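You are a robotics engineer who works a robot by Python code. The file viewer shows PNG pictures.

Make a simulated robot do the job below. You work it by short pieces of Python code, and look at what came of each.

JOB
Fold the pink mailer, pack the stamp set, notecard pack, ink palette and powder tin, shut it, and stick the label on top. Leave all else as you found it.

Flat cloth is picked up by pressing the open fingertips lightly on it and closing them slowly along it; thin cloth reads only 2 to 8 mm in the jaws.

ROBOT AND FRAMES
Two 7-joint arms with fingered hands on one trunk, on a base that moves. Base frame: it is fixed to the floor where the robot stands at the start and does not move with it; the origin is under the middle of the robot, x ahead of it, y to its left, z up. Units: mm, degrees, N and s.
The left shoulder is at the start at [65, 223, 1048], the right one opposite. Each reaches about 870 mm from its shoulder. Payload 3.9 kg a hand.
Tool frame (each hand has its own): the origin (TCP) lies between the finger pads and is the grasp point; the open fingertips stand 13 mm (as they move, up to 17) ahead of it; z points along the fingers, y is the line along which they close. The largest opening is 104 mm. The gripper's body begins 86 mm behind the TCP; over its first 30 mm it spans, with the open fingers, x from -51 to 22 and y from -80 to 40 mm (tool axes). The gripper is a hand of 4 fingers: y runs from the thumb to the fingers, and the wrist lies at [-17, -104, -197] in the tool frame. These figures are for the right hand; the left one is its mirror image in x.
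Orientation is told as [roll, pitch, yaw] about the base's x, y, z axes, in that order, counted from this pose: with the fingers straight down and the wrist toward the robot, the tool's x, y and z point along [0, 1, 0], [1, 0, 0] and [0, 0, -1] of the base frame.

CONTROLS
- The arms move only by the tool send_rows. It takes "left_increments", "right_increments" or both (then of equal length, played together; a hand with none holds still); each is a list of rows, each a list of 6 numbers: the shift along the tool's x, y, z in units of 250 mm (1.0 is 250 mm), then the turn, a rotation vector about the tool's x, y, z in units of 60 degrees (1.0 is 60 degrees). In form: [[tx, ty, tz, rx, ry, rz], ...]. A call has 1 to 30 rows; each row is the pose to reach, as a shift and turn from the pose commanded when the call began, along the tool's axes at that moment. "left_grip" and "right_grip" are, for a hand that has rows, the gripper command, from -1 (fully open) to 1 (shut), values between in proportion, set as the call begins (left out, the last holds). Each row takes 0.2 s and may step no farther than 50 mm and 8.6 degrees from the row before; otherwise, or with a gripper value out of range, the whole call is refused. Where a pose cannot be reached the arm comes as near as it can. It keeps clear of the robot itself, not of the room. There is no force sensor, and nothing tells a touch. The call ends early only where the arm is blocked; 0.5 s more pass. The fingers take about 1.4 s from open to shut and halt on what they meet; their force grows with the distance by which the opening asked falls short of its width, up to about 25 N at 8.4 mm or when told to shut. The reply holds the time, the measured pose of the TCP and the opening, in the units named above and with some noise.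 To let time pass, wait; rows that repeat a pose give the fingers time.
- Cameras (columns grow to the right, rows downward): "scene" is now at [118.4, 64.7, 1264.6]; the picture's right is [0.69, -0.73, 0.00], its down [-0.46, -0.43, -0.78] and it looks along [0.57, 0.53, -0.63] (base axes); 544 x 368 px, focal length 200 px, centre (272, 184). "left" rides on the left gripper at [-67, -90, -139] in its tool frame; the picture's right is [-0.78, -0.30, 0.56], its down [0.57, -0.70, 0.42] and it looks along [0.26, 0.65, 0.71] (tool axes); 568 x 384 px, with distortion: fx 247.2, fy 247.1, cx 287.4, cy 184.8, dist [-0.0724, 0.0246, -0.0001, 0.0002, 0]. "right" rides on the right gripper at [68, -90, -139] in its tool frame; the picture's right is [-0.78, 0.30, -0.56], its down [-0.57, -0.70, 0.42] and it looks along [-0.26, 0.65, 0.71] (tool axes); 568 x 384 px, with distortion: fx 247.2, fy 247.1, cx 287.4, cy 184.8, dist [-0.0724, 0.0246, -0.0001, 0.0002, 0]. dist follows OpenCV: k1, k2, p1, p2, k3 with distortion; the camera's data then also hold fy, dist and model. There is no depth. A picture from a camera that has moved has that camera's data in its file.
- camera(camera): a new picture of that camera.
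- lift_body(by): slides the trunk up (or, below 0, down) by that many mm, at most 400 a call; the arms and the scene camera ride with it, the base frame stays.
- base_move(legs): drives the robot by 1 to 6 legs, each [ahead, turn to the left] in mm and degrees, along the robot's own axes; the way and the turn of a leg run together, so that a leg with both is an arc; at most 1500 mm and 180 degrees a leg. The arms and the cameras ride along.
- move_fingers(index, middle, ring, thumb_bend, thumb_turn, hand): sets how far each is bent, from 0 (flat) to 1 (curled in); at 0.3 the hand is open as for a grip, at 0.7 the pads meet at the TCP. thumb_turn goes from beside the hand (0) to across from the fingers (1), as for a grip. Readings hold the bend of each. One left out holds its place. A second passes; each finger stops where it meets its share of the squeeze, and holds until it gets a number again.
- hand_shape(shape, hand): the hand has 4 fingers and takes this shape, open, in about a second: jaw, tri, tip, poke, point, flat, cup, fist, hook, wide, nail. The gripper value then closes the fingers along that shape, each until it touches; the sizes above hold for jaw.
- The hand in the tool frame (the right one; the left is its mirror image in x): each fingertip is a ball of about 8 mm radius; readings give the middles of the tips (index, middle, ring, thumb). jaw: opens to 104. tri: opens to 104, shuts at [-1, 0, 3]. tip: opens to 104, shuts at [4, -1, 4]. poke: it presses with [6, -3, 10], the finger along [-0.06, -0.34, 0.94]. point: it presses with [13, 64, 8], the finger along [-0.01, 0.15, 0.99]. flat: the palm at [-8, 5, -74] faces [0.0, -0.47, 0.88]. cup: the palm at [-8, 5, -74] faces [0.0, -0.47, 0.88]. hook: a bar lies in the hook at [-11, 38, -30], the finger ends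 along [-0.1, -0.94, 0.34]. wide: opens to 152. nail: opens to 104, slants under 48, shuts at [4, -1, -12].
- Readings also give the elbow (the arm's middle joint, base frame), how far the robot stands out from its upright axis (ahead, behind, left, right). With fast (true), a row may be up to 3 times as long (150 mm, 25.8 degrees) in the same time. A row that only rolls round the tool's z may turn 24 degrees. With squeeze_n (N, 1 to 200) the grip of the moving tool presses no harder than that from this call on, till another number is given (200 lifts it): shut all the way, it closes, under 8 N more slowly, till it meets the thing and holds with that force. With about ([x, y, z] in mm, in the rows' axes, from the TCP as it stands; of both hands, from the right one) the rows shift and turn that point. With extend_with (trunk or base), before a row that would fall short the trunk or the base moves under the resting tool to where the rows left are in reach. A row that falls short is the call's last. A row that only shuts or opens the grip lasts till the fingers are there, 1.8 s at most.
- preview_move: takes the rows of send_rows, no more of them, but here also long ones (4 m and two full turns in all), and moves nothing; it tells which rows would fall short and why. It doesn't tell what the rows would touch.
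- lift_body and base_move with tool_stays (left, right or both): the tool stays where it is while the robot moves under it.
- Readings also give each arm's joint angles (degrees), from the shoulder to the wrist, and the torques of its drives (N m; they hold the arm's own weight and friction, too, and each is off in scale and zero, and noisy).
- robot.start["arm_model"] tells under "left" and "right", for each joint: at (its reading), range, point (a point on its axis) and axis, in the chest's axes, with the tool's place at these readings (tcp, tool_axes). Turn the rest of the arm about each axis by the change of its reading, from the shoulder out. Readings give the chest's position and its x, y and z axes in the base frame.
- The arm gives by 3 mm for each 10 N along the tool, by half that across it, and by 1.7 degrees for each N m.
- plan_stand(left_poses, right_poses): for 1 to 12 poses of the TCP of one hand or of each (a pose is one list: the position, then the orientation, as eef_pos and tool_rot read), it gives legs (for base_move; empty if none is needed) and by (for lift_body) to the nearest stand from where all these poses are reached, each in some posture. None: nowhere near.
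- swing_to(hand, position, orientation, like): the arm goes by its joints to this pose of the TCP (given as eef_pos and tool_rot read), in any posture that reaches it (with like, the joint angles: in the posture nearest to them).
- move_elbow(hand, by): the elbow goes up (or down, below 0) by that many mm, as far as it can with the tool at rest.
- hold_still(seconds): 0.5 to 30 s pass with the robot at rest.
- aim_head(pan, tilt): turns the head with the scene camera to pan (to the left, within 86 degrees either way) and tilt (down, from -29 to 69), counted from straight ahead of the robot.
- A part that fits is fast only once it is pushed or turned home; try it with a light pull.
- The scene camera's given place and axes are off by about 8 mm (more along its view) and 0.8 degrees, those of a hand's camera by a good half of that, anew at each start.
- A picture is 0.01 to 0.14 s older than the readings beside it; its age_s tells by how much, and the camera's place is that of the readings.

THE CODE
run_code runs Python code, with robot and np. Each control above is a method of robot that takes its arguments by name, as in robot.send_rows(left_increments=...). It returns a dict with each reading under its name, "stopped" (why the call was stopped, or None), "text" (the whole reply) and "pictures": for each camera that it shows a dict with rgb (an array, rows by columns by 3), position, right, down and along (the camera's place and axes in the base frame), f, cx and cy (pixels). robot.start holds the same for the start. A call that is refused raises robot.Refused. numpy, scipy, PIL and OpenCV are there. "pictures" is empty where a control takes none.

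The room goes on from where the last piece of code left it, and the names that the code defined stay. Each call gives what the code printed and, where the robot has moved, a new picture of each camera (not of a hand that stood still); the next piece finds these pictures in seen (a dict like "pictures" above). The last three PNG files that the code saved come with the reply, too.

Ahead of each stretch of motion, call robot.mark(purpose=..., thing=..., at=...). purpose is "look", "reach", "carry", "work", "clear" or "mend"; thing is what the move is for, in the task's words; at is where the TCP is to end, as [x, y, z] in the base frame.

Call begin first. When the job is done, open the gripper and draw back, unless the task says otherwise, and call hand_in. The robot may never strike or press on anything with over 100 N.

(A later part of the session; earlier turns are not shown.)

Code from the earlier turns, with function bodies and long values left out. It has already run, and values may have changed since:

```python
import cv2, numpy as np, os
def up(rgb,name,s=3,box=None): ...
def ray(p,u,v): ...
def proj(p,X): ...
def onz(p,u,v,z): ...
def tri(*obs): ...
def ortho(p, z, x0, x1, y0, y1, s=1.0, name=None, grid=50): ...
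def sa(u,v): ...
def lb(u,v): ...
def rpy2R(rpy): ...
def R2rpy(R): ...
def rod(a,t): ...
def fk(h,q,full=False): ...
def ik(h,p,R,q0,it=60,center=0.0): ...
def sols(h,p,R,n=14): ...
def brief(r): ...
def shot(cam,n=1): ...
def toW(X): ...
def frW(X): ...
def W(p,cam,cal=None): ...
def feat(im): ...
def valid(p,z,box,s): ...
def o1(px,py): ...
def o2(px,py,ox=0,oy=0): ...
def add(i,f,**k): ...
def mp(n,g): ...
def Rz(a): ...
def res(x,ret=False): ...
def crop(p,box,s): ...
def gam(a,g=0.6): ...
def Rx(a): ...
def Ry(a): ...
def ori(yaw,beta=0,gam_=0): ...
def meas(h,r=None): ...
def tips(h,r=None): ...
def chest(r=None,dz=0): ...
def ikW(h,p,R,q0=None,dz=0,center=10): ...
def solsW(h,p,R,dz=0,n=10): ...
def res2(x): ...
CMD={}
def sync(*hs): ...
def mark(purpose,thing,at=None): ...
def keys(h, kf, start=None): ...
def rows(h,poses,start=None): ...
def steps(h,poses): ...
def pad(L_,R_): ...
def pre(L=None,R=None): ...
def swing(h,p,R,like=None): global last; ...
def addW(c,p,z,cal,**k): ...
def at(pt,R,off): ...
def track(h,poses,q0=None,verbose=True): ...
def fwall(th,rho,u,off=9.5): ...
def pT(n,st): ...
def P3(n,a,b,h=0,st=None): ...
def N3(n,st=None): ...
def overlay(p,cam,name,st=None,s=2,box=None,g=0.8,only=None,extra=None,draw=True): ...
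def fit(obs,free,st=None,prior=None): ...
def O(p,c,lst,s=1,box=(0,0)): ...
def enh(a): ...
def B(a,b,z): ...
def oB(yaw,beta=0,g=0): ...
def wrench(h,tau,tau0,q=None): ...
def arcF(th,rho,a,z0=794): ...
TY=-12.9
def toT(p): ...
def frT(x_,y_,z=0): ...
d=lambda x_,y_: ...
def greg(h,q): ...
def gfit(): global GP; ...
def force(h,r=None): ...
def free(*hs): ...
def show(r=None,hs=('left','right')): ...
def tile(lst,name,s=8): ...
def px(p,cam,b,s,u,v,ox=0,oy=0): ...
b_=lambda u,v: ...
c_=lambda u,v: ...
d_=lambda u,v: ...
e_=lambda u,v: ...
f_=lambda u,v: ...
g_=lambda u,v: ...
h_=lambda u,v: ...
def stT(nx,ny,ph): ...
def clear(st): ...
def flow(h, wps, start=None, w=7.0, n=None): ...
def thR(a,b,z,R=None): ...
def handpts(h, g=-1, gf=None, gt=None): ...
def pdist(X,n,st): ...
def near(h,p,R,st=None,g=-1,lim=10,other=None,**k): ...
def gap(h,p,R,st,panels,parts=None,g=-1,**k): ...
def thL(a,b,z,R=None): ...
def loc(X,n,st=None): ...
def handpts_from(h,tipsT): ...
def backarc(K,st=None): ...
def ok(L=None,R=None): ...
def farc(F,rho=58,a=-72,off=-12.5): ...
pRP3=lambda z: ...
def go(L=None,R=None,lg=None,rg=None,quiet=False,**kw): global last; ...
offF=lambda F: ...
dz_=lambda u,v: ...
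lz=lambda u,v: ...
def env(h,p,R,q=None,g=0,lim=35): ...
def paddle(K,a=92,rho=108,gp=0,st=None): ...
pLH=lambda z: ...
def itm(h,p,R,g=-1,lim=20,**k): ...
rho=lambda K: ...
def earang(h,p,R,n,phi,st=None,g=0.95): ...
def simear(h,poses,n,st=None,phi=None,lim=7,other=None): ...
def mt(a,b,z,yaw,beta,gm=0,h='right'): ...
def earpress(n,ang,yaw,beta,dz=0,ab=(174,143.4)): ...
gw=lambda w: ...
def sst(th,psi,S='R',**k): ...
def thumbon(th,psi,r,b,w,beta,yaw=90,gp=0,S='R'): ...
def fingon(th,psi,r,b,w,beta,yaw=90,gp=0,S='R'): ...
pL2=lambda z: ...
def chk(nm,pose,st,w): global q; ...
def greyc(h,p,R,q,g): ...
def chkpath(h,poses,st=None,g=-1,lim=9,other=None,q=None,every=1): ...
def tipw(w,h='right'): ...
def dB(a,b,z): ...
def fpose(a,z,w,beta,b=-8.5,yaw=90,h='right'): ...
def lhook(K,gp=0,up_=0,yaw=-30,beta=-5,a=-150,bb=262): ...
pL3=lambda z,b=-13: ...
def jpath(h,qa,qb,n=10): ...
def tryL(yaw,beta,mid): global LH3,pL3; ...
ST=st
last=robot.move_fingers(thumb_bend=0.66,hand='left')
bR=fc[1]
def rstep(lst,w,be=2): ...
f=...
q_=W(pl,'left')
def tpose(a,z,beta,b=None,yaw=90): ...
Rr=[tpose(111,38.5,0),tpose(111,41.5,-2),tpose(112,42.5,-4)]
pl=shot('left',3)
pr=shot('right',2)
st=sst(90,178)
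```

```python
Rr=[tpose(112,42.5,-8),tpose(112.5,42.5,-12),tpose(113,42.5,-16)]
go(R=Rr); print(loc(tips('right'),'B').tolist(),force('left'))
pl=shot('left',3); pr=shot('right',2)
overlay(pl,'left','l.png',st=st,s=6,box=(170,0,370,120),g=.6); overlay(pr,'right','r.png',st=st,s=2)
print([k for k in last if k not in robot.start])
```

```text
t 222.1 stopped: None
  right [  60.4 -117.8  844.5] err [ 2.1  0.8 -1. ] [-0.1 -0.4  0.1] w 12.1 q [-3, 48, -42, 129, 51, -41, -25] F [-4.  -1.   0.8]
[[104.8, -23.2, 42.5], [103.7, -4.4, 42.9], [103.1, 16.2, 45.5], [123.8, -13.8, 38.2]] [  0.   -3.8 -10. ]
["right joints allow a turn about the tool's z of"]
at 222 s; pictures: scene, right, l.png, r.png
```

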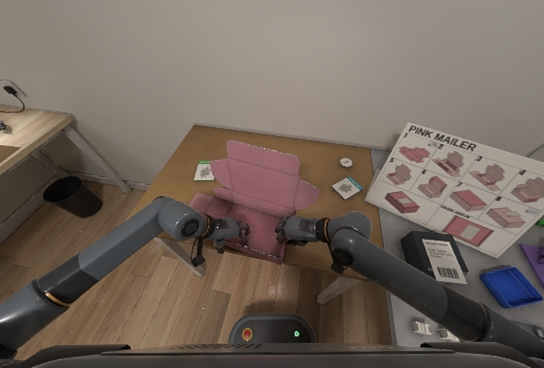

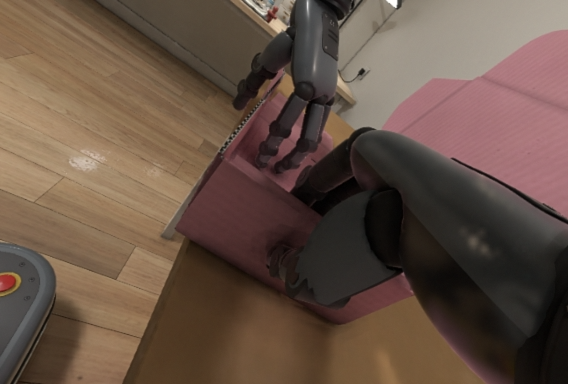

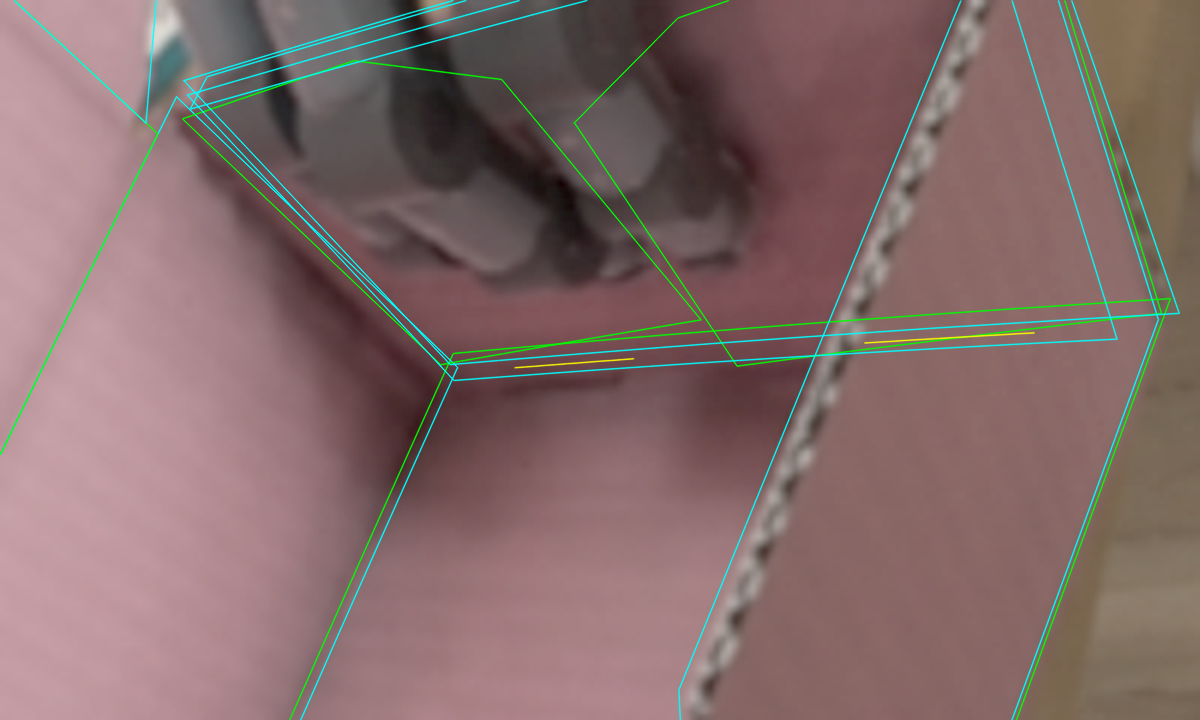

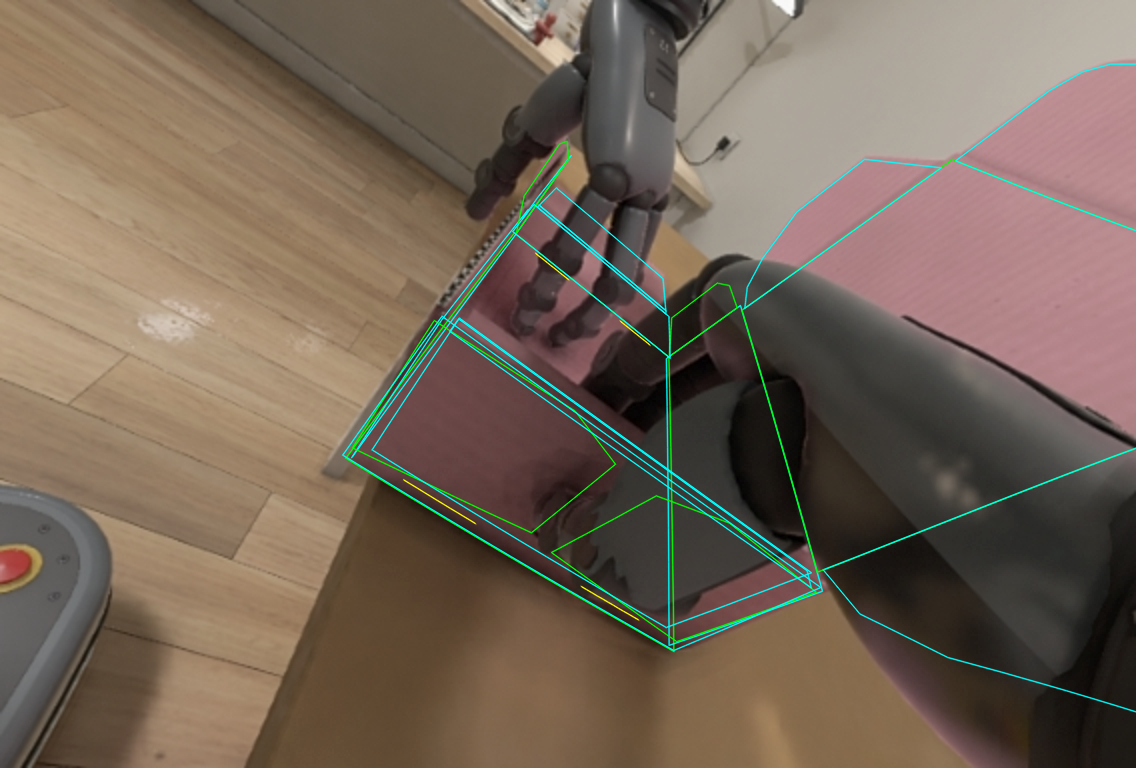

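```python
Rr=[tpose(114,42.5,-19),tpose(115.5,42.5,-22)]
go(R=Rr); print(loc(tips('right'),'B').tolist(),force('left'))
pl=shot('left',4); pr=shot('right',2)
overlay(pl,'left','l.png',st=st,s=10,box=(210,20,330,100),g=.55,draw=False); overlay(pr,'right','r.png',st=st,s=2)
print(last['text'][-900:])
```

```text
t 222.9 stopped: None
  right [  61.9 -118.4  843.4] err [ 1.2  1.1 -2.1] [-0.3 -0.3  0. ] w 11.8 q [-4, 51, -41, 129, 60, -33, -33] F [-3.2 -0.6  0.1]
[[104.7, -22.9, 42.7], [104.6, -3.9, 43.4], [104.4, 15.9, 44.6], [124.4, -14.0, 36.1]] [ -0.4  -3.1 -10.4]
115.0, -123.7, 60.7, 155.5]
left_joint torques: [2.55, 5.98, 2.45, 2.0, 0.51, 0.84, -0.12]
left_elbow: [482.0, -85.0, 1071.2]
right_eef_pos: [827.4, 357.9, 843.4]
right_tool_rot: [0.2, -21.6, -176.7]
right_gripper_width: 11.8
right_shape: jaw
right_bend: [0.69, 0.68, 0.66, 0.66, 1.0]
right_fingertips: [[8.1, 11.6, 2.2], [-10.9, 11.9, 1.5], [-30.7, 12.6, 0.4], [-0.8, -9.2, 1.0]]
right_joint angles: [-4.4, 51.4, -41.2, 128.8, 60.3, -32.6, -32.7]
right_joint torques: [6.69, 0.7, 4.97, 11.14, -0.38, 1.05, 0.14]
right_elbow: [1304.7, 234.8, 1059.7]
right joints allow a turn about the tool's z of: [60.0, -270.0]
trunk travel left (down, up): [-710.0, 230.0]
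robot x, y, heading: [936.4, -2.6, 113.5]
stands out: [444.0, 242.0, 526.0, 514.0]
chest position: [934.6, -2.9, 1256.3]
chest axes: [[-0.3969, 0.9179, 0.0009], [-0.9179, -0.3969, 0.0001], [0.0004, -0.0008, 1.0]]
head pan, tilt: [0.1, 52.1]
at 223 s; pictures: scene, right, l.png, r.png
```

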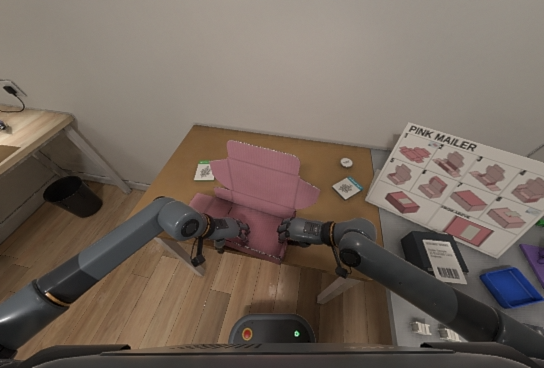

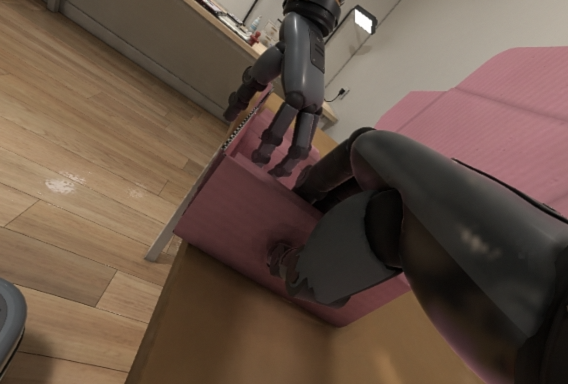

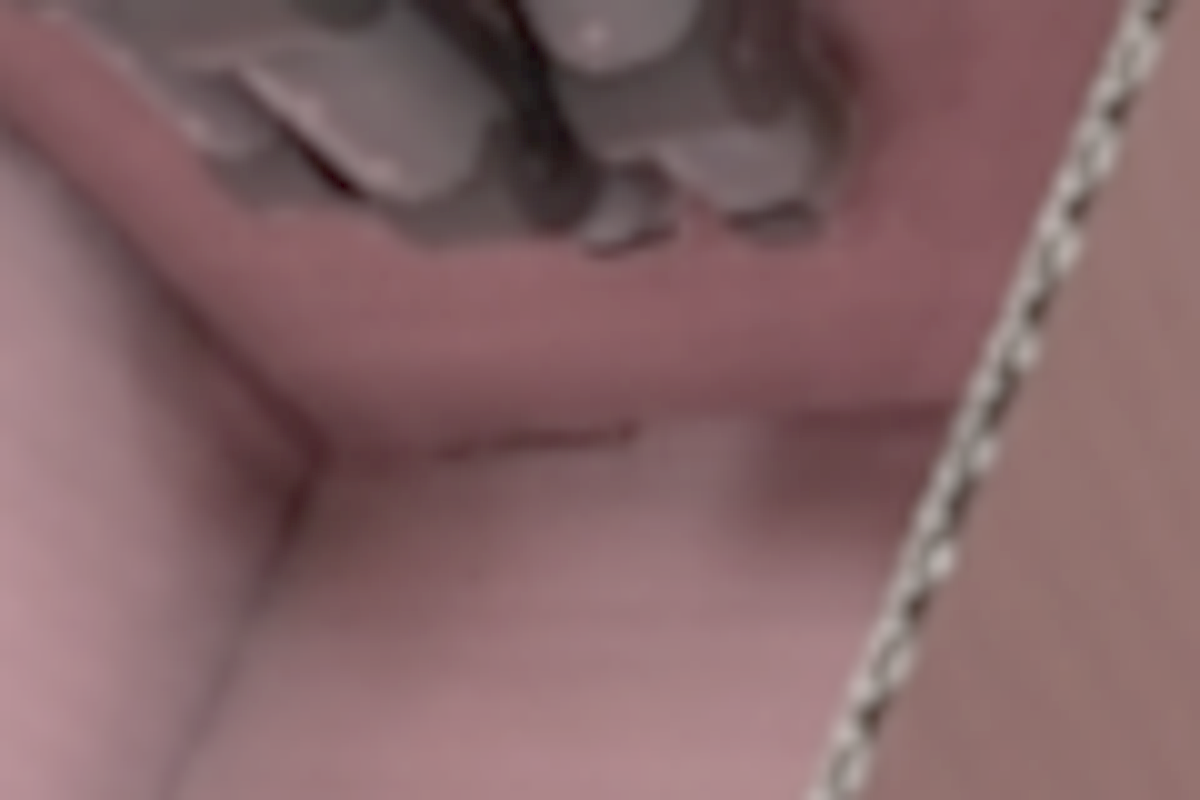

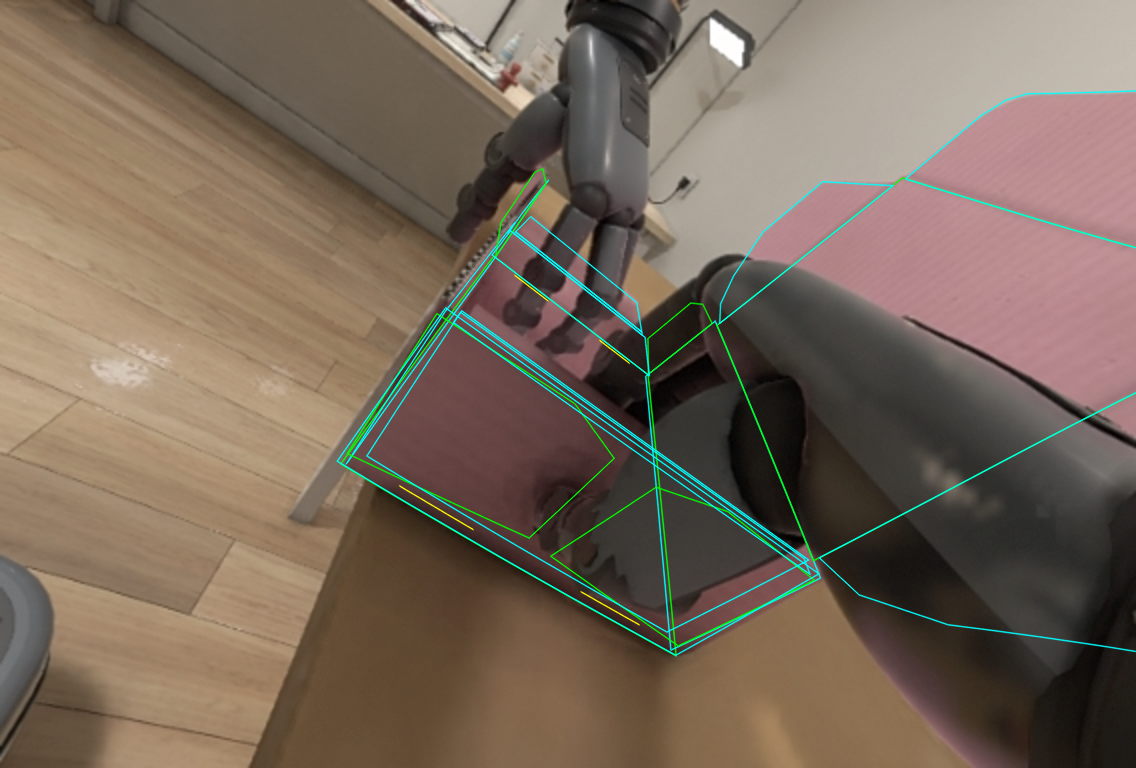

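```python
Rr=[tpose(115.5,41,-16),tpose(115.5,39,-10),tpose(115.5,37,-4),tpose(115.5,35,2),tpose(115.5,34,6)]
mark('work','press the right inner wall home',Rr[-1][0])
go(R=Rr); print(loc(tips('right'),'B').tolist(),force('left'))
pl=shot('left',4); pr=shot('right',3)
overlay(pl,'left','l.png',st=st,s=10,box=(210,20,330,100),g=.55,draw=False); overlay(pr,'right','r.png',st=sst(90,180),s=4,box=(150,120,450,340))
print([k for k in last if k not in robot.start], last['text'][:60], last['text'][-200:])
```

```text
t 224.3 stopped: None
  right [  58.5 -117.6  842.8] err [-2.1  1.9  5.8] [0.4 0.3 0.1] w 11.8 q [9, 41, -50, 128, 37, -67, -8] F [ -1.4  -0.8 -14.8]
[[104.9, -24.1, 36.8], [104.1, -4.9, 39.0], [102.8, 14.6, 41.5], [123.9, -14.2, 38.3]] [ -0.2  -3.9 -10. ]
["right joints allow a turn about the tool's z of"] t: 224.3
left_eef_pos: [658.6, 278.8, 824.0]
left_tool_rot:  5]
stands out: [444.0, 242.0, 526.0, 471.0]
chest position: [934.5, -4.9, 1256.7]
chest axes: [[-0.3967, 0.918, 0.0018], [-0.918, -0.3967, -0.0002], [0.0005, -0.0018, 1.0]]
head pan, tilt: [0.1, 52.1]
at 224 s; pictures: scene, right, l.png, r.png
```

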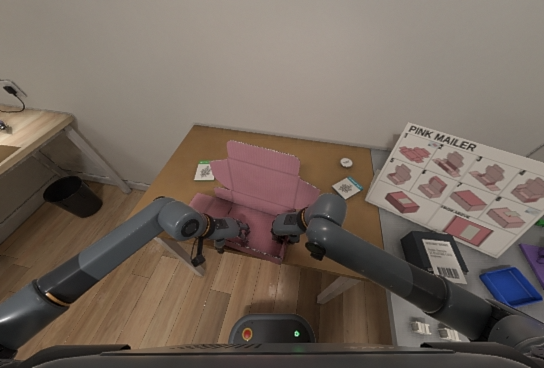

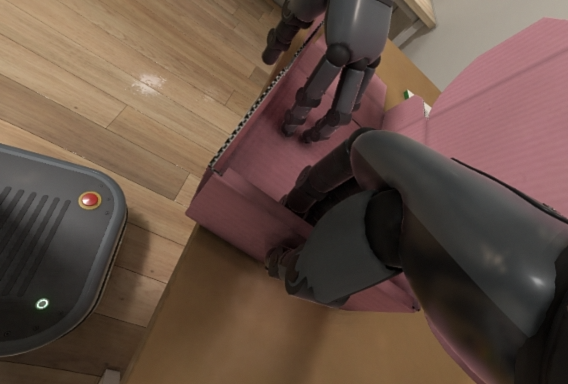

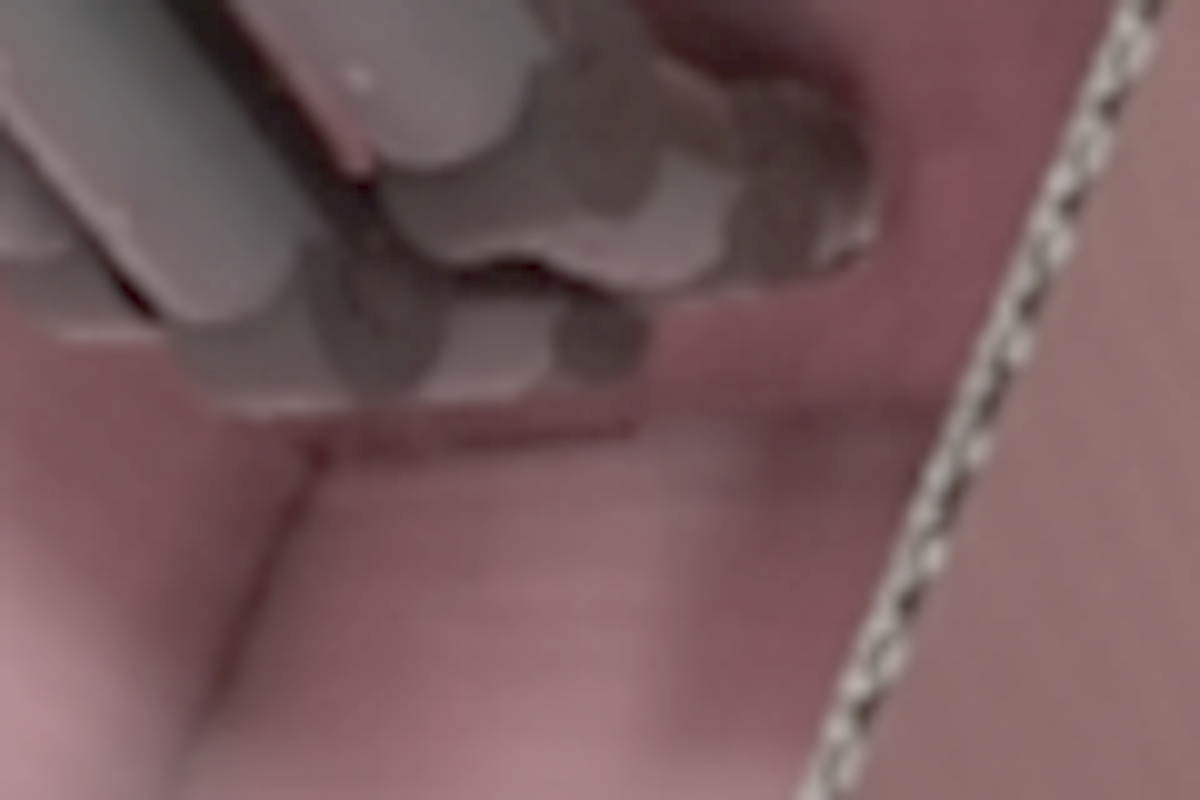

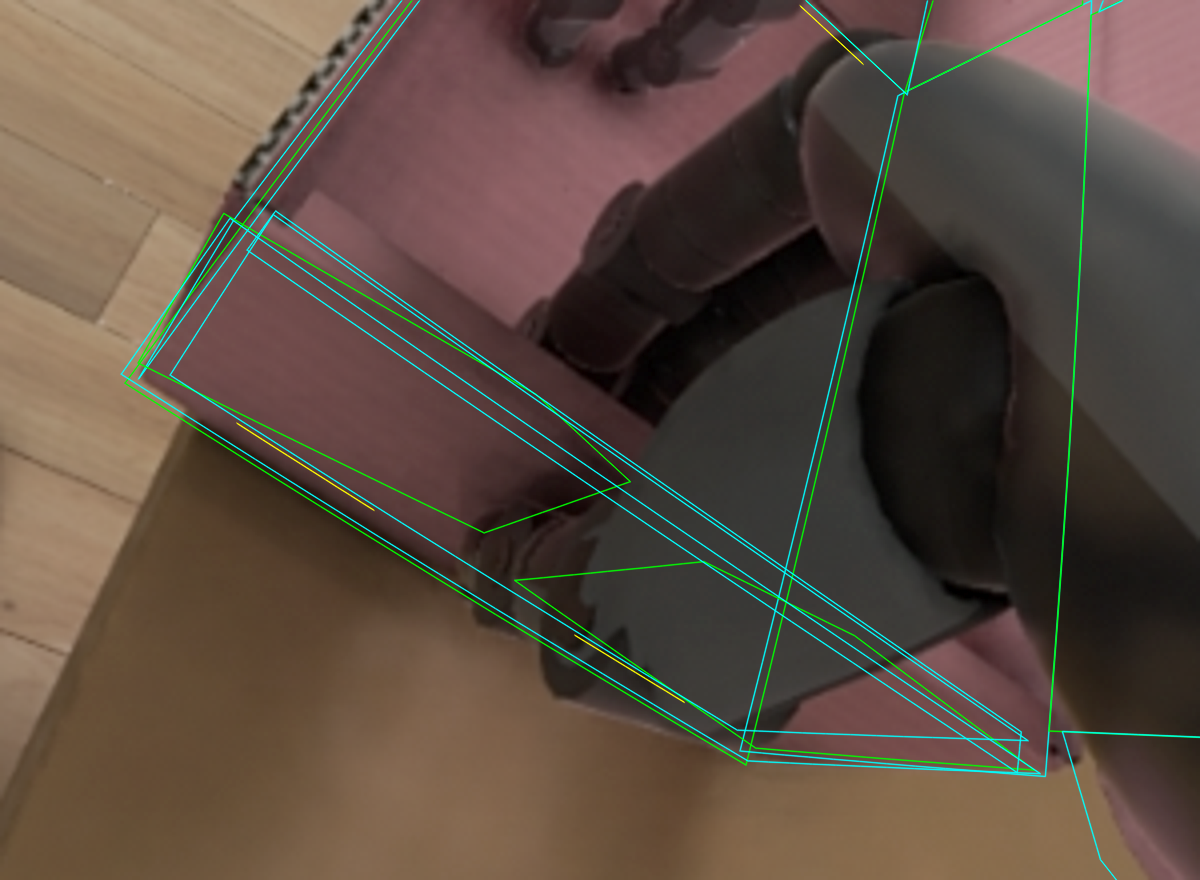

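```python
pr=shot('right',8); q_=W(pr,'right')
up(gam(pr['rgb'],0.55),'r.png',s=14,box=(180,150,260,230))
def onb(q_,u,v,b):
    X0=loc(onz(q_,u,v,800),'B'); X1=loc(onz(q_,u,v,900),'B'); t=(b-X0[1])/(X1[1]-X0[1]); return (X0+t*(X1-X0)).round(1)
def pxs(uv,s,box): return box[0]+(uv[0]+.5)/s-.5,box[1]+(uv[1]+.5)/s-.5
print(loc(onz(q_,*pxs((137,385),4,(150,120)),800),'B'))
for uv,b in [((238,205),-80.5),((316,190),-76.5)]:
    print([onb(q_,*pxs(uv,4,(150,120)),b+d).tolist() for d in (0,2,4)])
print(loc(q_['position'] if 'position' in q_ else q_['pos'],'B'))
ps=shot('scene',8); overlay(ps,'scene','s.png',st=sst(90,180),s=12,box=(245,195,315,275),draw=False)
```

```text
[118.1 -77.   -3. ]
[[120.7, -80.5, 80.3], [182.1, -78.5, 191.4], [243.6, -76.5, 302.6]]
[[149.1, -76.5, 138.5], [118.5, -74.5, 89.7], [87.9, -72.5, 40.9]]
[179.1 -78.5 186.2]
at 224 s; pictures: r.png, s.png
```

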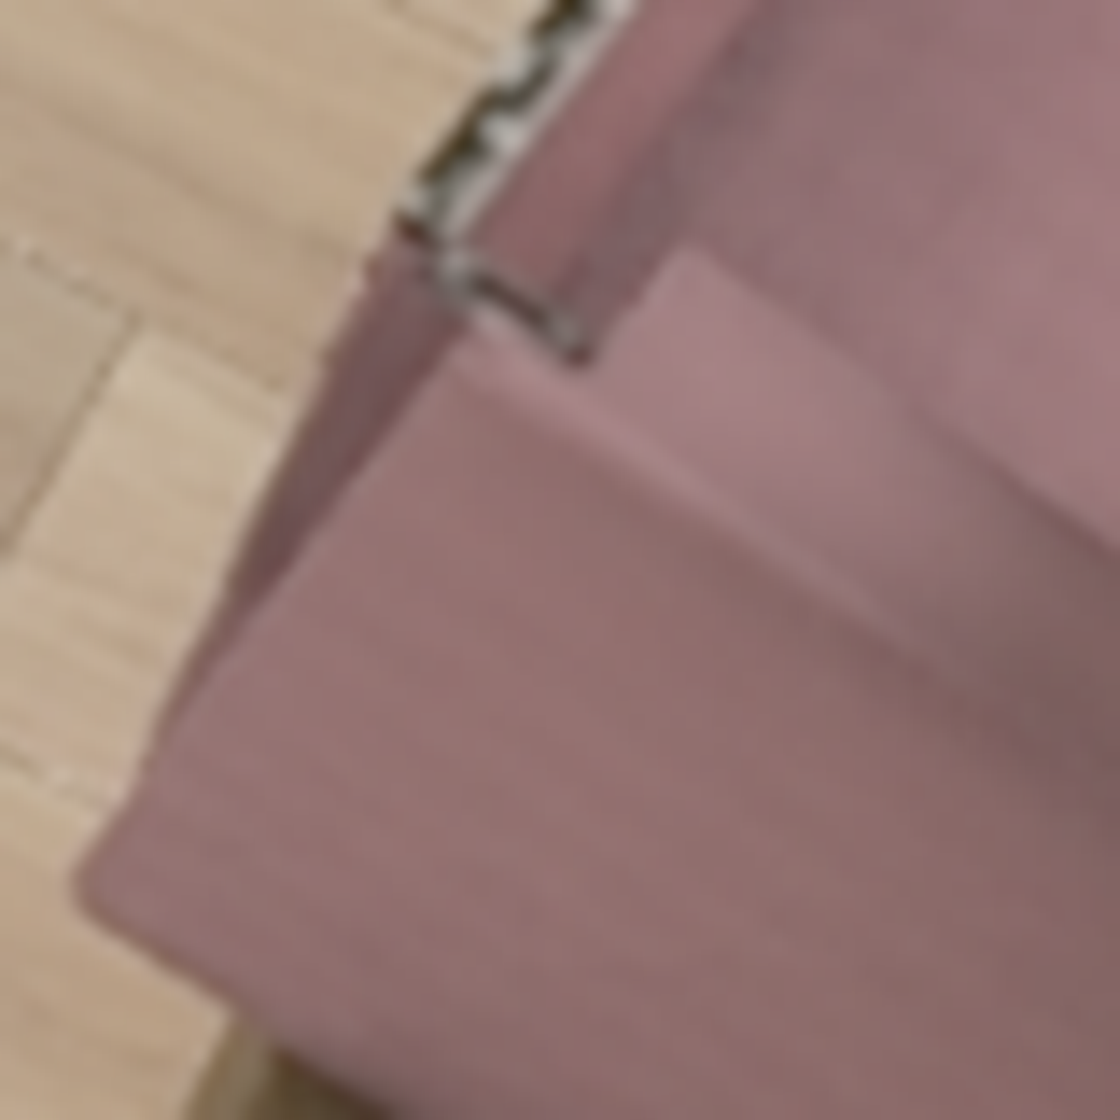

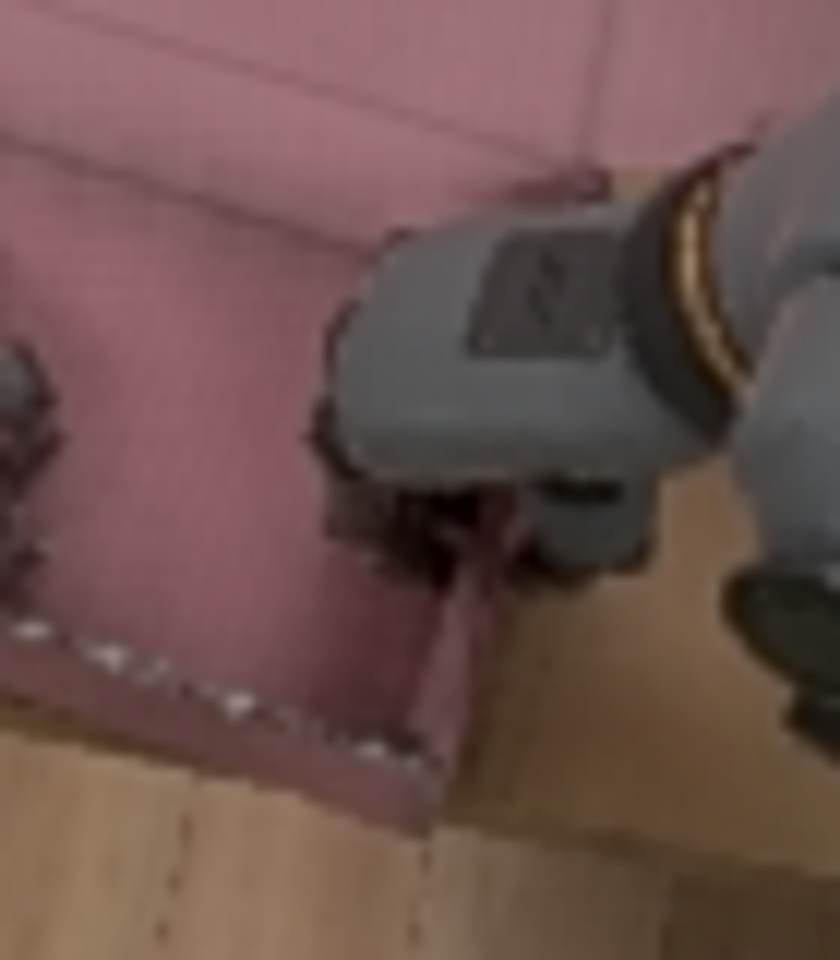

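```python
mark('work','check that the right wall of the mailer holds',tpose(114,41,4)[0])
go(R=[tpose(114,39,5),tpose(114,41,4)],rg=gw(34)); print(loc(tips('right'),'B').tolist(),force('left'))
pl=shot('left',4); pr=shot('right',3)
overlay(pl,'left','l.png',st=st,s=6,box=(170,0,370,120),g=.55,draw=False); overlay(pr,'right','r.png',st=sst(90,180),s=4,box=(150,120,450,340),draw=False)
```

```text
t 225.9 stopped: None
  right [  59.2 -118.1  844.2] err [-0.1  0.9  0.2] [-0.  -0.1 -0.1] w 32.4 q [8, 42, -49, 128, 38, -65, -9] F [ 1.2 -2.5  1.7]
[[90.0, -24.9, 34.7], [89.5, -5.0, 35.7], [88.6, 16.5, 38.8], [140.0, -15.5, 40.3]] [ -0.3  -2.8 -10.6]
at 226 s; pictures: scene, right, l.png, r.png
```

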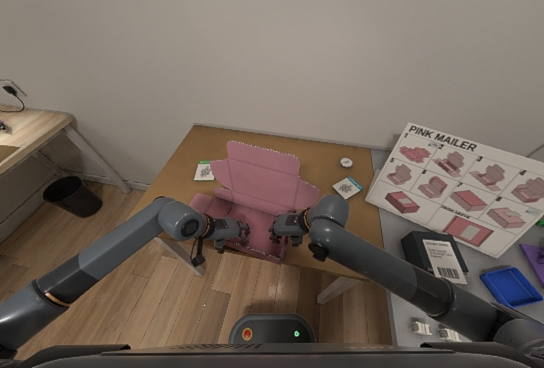

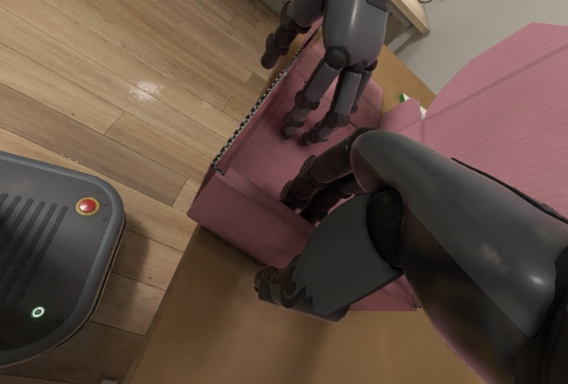

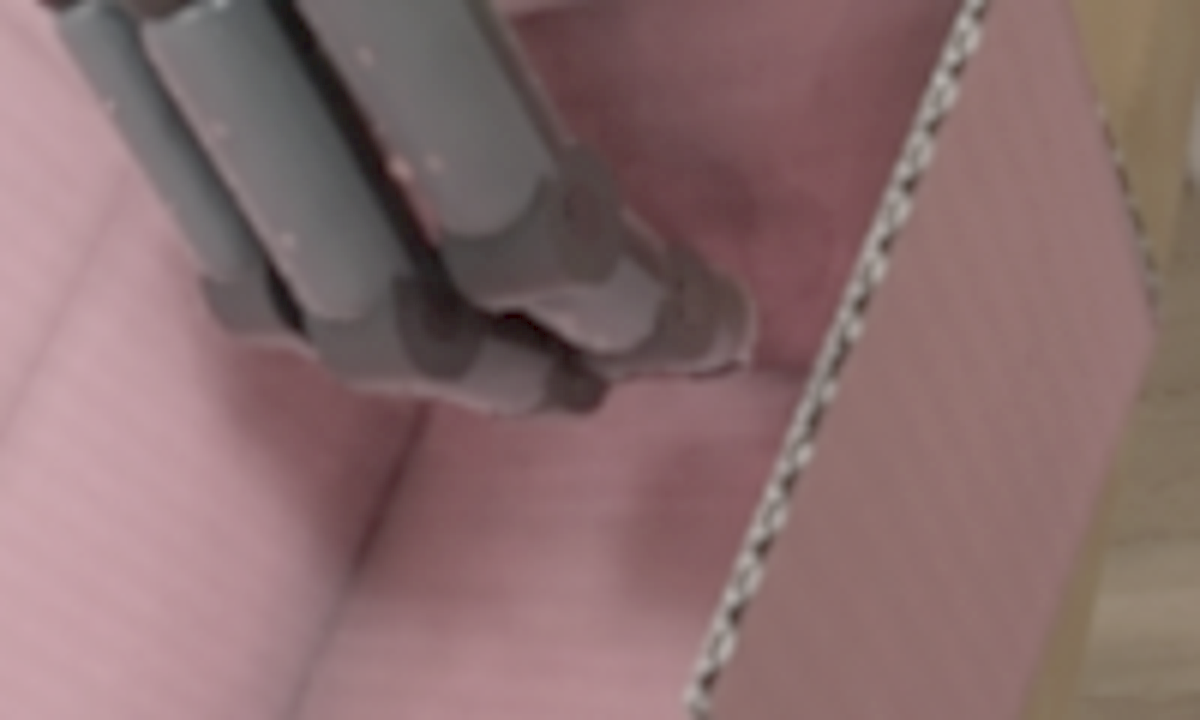

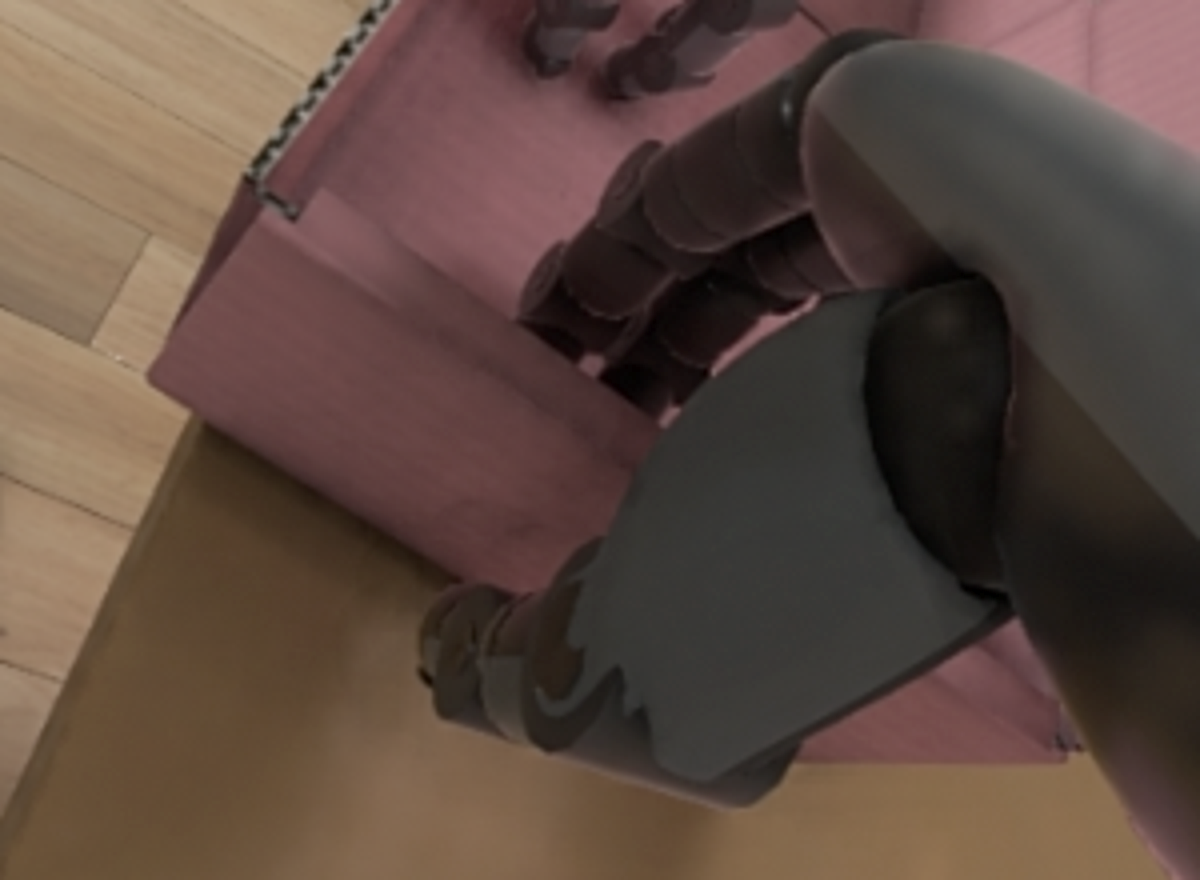

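```python
ST.update(oR=90,sR=90,iR=90,eKR=90,eFR=90,F=87.5,K=85,u=ST['u']+dB(-3,3,0)[0],v=ST['v']+dB(-3,3,0)[1])
STold=dict(ST)
def mtl(a,b,z,yaw,beta,gm=0): return mt(-a,b,z,-yaw,beta,-gm,h='left')
def leftseq():
    out=[('eK0',mtl(180,122,838,95,-32)),('eK1',mtl(153,38,834,87,-32)),('eK2',mtl(68,35,834,76,-30)),('o',mtl(205,-35,842,100,-34)),('eF0',mtl(184,-126,831,100,-32)),('eF1',mtl(153,-41,828,100,-32)),('eF2',mtl(64,-35,827,100,-28,13)),
     ('hook',thumbon(0,0,92,-58,64,-40,68,14,'L')),('45',thumbon(45,3,46,-30,64,-45,80,0,'L')),('86',thumbon(86,7,40,-10,64,-46,90,0,'L')),('p70',thumbon(90,70,40,-10,64,-38,90,0,'L')),('roll',fingon(90,75,57,-10,8,3,90,0,'L')),('p140',fingon(90,140,55,-10,40,6,90,0,'L')),('end',fingon(90,178,52,-10,11,-18,90,0,'L'))]
    return out
for u_,yw in [(30,10),(45,14)]:
    rel=np.radians(yw-TY); yc=120*np.sin(rel)+82*np.cos(rel)+2
    ST.update(u=u_,v=-153-0.229*u_+yc/0.975,yaw=yw); print('pose',ST['u'],round(ST['v']),yw,toT(B(-255,-58,800)).round(),toT(B(-120,-82,800)).round())
    for q0 in (np.array(last['left_joint angles']),np.array([20,50,-40,120,60,-50,-30.])):
        q=q0; pp=None; s=''
        for nm,(p,R) in leftseq():
            seg=[(p,R)]*3 if pp is None else keys('left',[(6,p,R)],start=pp)
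            q=track('left',seg,q,verbose=False); pp=(p,R); e=ikW('left',p,R,q0=q,center=0.1)[1]
            s+=f"{nm} {q.round().astype(int).tolist()} {e:.0f}\n"
        print(s)
    print(solsW('right',*tpose(115,39,3)))
ST=dict(STold)
```

```text
pose 30 -32 10 [-209.  -28.  800.] [-76.   2. 800.]
eK0 [20, 37, -23, 53, -62, 78, 70] 0
eK1 [-1, 39, -20, 81, -65, 61, 78] 0
eK2 [-1, 35, -28, 90, -76, 40, 93] 0
o [-7, 48, -20, 85, -58, 74, 69] 0
eF0 [-22, 50, -21, 100, -62, 64, 68] 0
eF1 [-4, 46, -27, 87, -61, 66, 72] 0
eF2 [11, 40, -39, 83, -66, 61, 93] 0
hook [-28, 39, -10, 89, -46, 55, 58] 0
45 [-19, 47, -14, 102, -46, 55, 72] 0
86 [-3, 46, -24, 100, -49, 54, 80] 0
p70 [6, 46, -34, 100, -59, 45, 90] 0
roll [41, 59, -57, 106, -95, 52, 145] 0
p140 [37, 58, -61, 101, -97, 49, 140] 0
end [13, 56, -48, 94, -65, 39, 93] 0

eK0 [21, 44, -23, 74, 119, -72, -91] 0
eK1 [0, 48, -20, 102, 113, -54, -81] 0
eK2 [2, 44, -33, 112, 86, -31, -54] 0
o [-7, 52, -14, 104, 121, -69, -92] 0
eF0 [-23, 53, -14, 120, 114, -61, -92] 0
eF1 [-6, 46, -18, 108, 111, -65, -86] 0
eF2 [8, 39, -30, 104, 101, -63, -63] 0
hook [-30, 37, 3, 107, 120, -56, -97] 0
45 [-22, 40, 2, 120, 117, -59, -81] 0
86 [-7, 38, -7, 119, 112, -61, -72] 0
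p70 [0, 37, -19, 120, 95, -53, -60] 0
roll [20, 45, -40, 126, 60, -71, -20] 0
p140 [17, 46, -44, 120, 56, -66, -24] 0
end [4, 49, -33, 115, 85, -48, -56] 0

[([107, 35, -145, 91, -158, -32, -124], [283, -132, 1358]), ([16, 33, -27, 105, 68, -87, -62], [376, -319, 1026]), ([18, 33, -21, 84, -109, 85, 97], [376, -308, 1031]), ([33, 52, -51, 85, -84, 65, 100], [434, -267, 1112]), ([44, 60, -65, 108, 95, -55, -58], [451, -248, 1165])]
pose 45 -31 14 [-184.  -38.  800.] [-53.   2. 800.]
eK0 [14, 37, -21, 61, -63, 72, 74] 0
eK1 [-5, 38, -20, 87, -67, 55, 81] 0
eK2 [-2, 34, -29, 93, -79, 34, 97] 0
o [-12, 47, -19, 91, -60, 67, 71] 0
eF0 [-25, 48, -22, 104, -64, 58, 70] 0
eF1 [-7, 45, -27, 92, -63, 60, 74] 0
eF2 [9, 39, -39, 86, -68, 56, 96] 0
hook [-33, 35, -10, 95, -48, 50, 57] 0
45 [-24, 44, -14, 107, -49, 49, 73] 0
86 [-6, 45, -24, 104, -52, 48, 82] 0
p70 [5, 45, -35, 103, -62, 39, 93] 0
roll [42, 58, -59, 107, -100, 51, 154] 0
p140 [38, 56, -61, 103, -103, 48, 149] 0
end [12, 56, -49, 97, -69, 33, 99] 0

eK0 [16, 46, -22, 82, 118, -65, -87] 0
eK1 [-3, 48, -21, 108, 109, -46, -77] 0
eK2 [1, 43, -37, 115, 73, -26, -43] 0
o [-11, 55, -16, 110, 122, -60, -91] 0
eF0 [-24, 56, -18, 125, 112, -51, -90] 0
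eF1 [-8, 49, -21, 113, 110, -56, -84] 0
eF2 [8, 41, -34, 107, 99, -55, -59] 0
hook [-35, 37, 0, 113, 120, -48, -98] 0
45 [-26, 41, -1, 125, 116, -50, -81] 0
86 [-9, 40, -11, 123, 109, -52, -70] 0
p70 [0, 40, -24, 123, 90, -44, -55] 0
roll [21, 44, -43, 126, 55, -70, -12] 0
p140 [18, 45, -48, 121, 51, -65, -16] 0
end [4, 51, -38, 118, 78, -40, -47] 0

[([105, 35, -145, 88, -162, -37, -125], [287, -131, 1352]), ([51, 59, -77, 82, -63, 55, 89], [441, -229, 1178]), ([30, 47, -42, 80, -89, 74, 94], [421, -271, 1092])]
at 226 s; pictures: none, as the robot has not moved
```

```python
ST2=dict(ST,u=30,v=-32,yaw=10)
def carry(pose,s0,s1,f,dz=0):
    s=dict(s0,**{k:s0[k]*(1-f)+s1[k]*f for k in('u','v','yaw')}); Rd=Rz(s['yaw']-s0['yaw'])
    o0=np.array([s0['u'],s0['v'],0]); o1=np.array([s['u'],s['v'],0]); return o1+Rd@(pose[0]-o0)+[0,0,dz],Rd@pose[1],s
pl0,Rl0=CMD['left']; print(loc(CMD['right'][0],'B'))
pin=(B(117,loc(CMD['right'][0],'B')[1],843),CMD['right'][1])
L1=flow('left',[(pl0+[2,0,14],Rl0,8),(pl0+dB(-2,-6,55),oB(-42,6),22),(pl0+dB(-20,-25,112),oB(-48,-4),30)])
R1=keys('right',[(3,*pin)])
fs=[.04,.13,.27,.43,.59,.74,.87,.96,1,1]; dzs=[1,2,2,2,2,2,2,1.5,0.5,0]
C=[carry(pin,ST,ST2,f,dz) for f,dz in zip(fs,dzs)]; R2=[c[:2] for c in C]
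STold=dict(ST); ST=dict(ST2)
eF0=mtl(186,-136,833,100,-32)
L2=flow('left',[(*mtl(190,-150,900,85,-25),30)],start=L1[-1],n=10)
ST=dict(STold)
chkpath('left',L1,g=-1,lim=9)
qq=track('left',L1,verbose=False)
chkpath('left',L2,st=[c[2] for c in C],g=0,lim=20,q=qq)
chkpath('right',R2,st=[c[2] for c in C],g=0.8,lim=-20,every=3)
print(ok(L=L1+L2,R=R1+[pin]*(len(L1)-3)+R2))
```

```text
[117.  -19.3  41. ]
0 [-54 -89  20] [2, 52, -29, 115, -125, 63, 156] idx/B+:-3 mid/B+:-3 rng/B+:-0 idx/table:-0 mid/table:-0 rng/table:3   
1 [-54 -88  30] [2, 52, -28, 116, -124, 65, 156] idx/B+:6 mid/B+:6   
2 [-55 -91  48] [0, 54, -25, 119, -121, 63, 153]    
3 [-58 -95  71] [-3, 57, -21, 121, -116, 62, 150]    
4 [ -62 -100   91] [-7, 59, -17, 123, -109, 60, 145]    
5 [ -68 -107  110] [-11, 61, -12, 124, -102, 58, 139]    
6 [ -76 -114  128] [-15, 63, -7, 125, -95, 57, 132]    
0 [ -71 -122  125] [-19, 62, -6, 126, -93, 55, 128]    
1 [ -66 -129  122] [-22, 62, -6, 126, -91, 53, 124]    
2 [ -61 -137  119] [-25, 61, -5, 126, -89, 52, 120]    
3 [ -57 -144  116] [-28, 59, -4, 126, -87, 51, 115]    
4 [ -52 -152  112] [-31, 58, -4, 126, -84, 50, 110]    
5 [ -47 -160  109] [-34, 56, -4, 126, -82, 50, 105]    
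6 [ -42 -167  106] [-36, 55, -4, 126, -80, 50, 100]    
7 [ -38 -175  103] [-39, 53, -4, 125, -78, 51, 96]    
8 [ -33 -182  100] [-41, 51, -4, 125, -76, 52, 91]    
9 [ -28 -190   97] [-43, 50, -5, 124, -74, 53, 86]    
0 [120 -15  41] [8, 43, -48, 128, 40, -65, -11]    
3 [143  30  42] [15, 49, -44, 123, 60, -64, -29]    
6 [164  81  42] [24, 50, -43, 112, 78, -69, -51]    
9 [168  95  40] [27, 50, -43, 108, 81, -71, -57]    
steps {'left': (np.float64(23.4), np.float64(3.9)), 'right': (np.float64(20.6), np.float64(5.0))} 17
every row is in reach
left fingertips at the last pose, as now bent (base frame): [[742.0, 203.0, 923.0], [734.0, 226.0, 930.0], [712.0, 239.0, 926.0], [682.0, 161.0, 885.0]]
right fingertips at the last pose, as now bent (base frame): [[855.0, 452.0, 837.0], [844.0, 469.0, 837.0], [832.0, 486.0, 840.0], [892.0, 489.0, 842.0]]
True
at 226 s; pictures: scene
```

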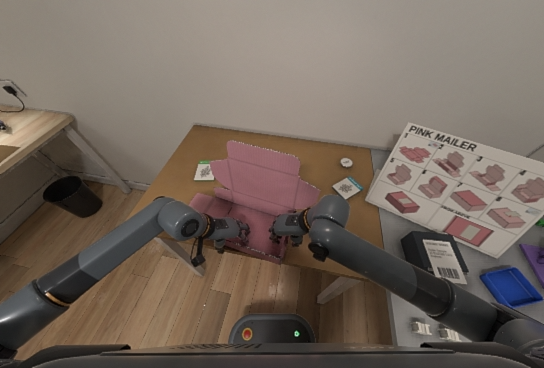

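```python
mark('carry','turn the mailer so its left flap overhangs the table edge',R2[-1][0])
go(L=L1,R=R1,lg=-1,rg=1)
go(L=L2,R=R2,lg=0.95)
ST=dict(ST2)
ps=shot('scene',3); pr=shot('right',2); pl=shot('left',2)
overlay(pl,'left','l.png',s=2); overlay(pr,'right','r.png',s=2); overlay(ps,'scene','s.png',s=4,box=(150,90,440,310))
```

```text
t 228.5 stopped: None
  left [-152.7 -138.5  930.5] err [ 2.  -0.5 -0.5] [ 0.1 -0.4  0.3] w 103.9 q [-15, 66, -9, 126, -93, 54, 133] F [-1.5 -0.2  1.3]
  right [  59.9 -118.5  842.2] err [ 0.7  0.4 -0.8] [0. 0. 0.] w 4.0 q [8, 42, -49, 129, 38, -65, -9] F [ 1.1 -1.9  1.7]
t 230.9 stopped: None
  left [-136.5 -226.6  902.2] err [ 1.3 -0.7  2.4] [-0.1 -0.2  0.4] w 62.3 q [-43, 50, -5, 125, -73, 52, 86] F [-1.2 -0.4  0.4]
  right [148.3 -31.8 843.8] err [-0.3 -1.1  0.8] [ 0.2 -0.3  0. ] w 3.6 q [26, 49, -42, 108, 80, -72, -57] F [-0.2 -0.4  0.6]
at 232 s; pictures: scene, right, left, l.png, r.png, s.png
```

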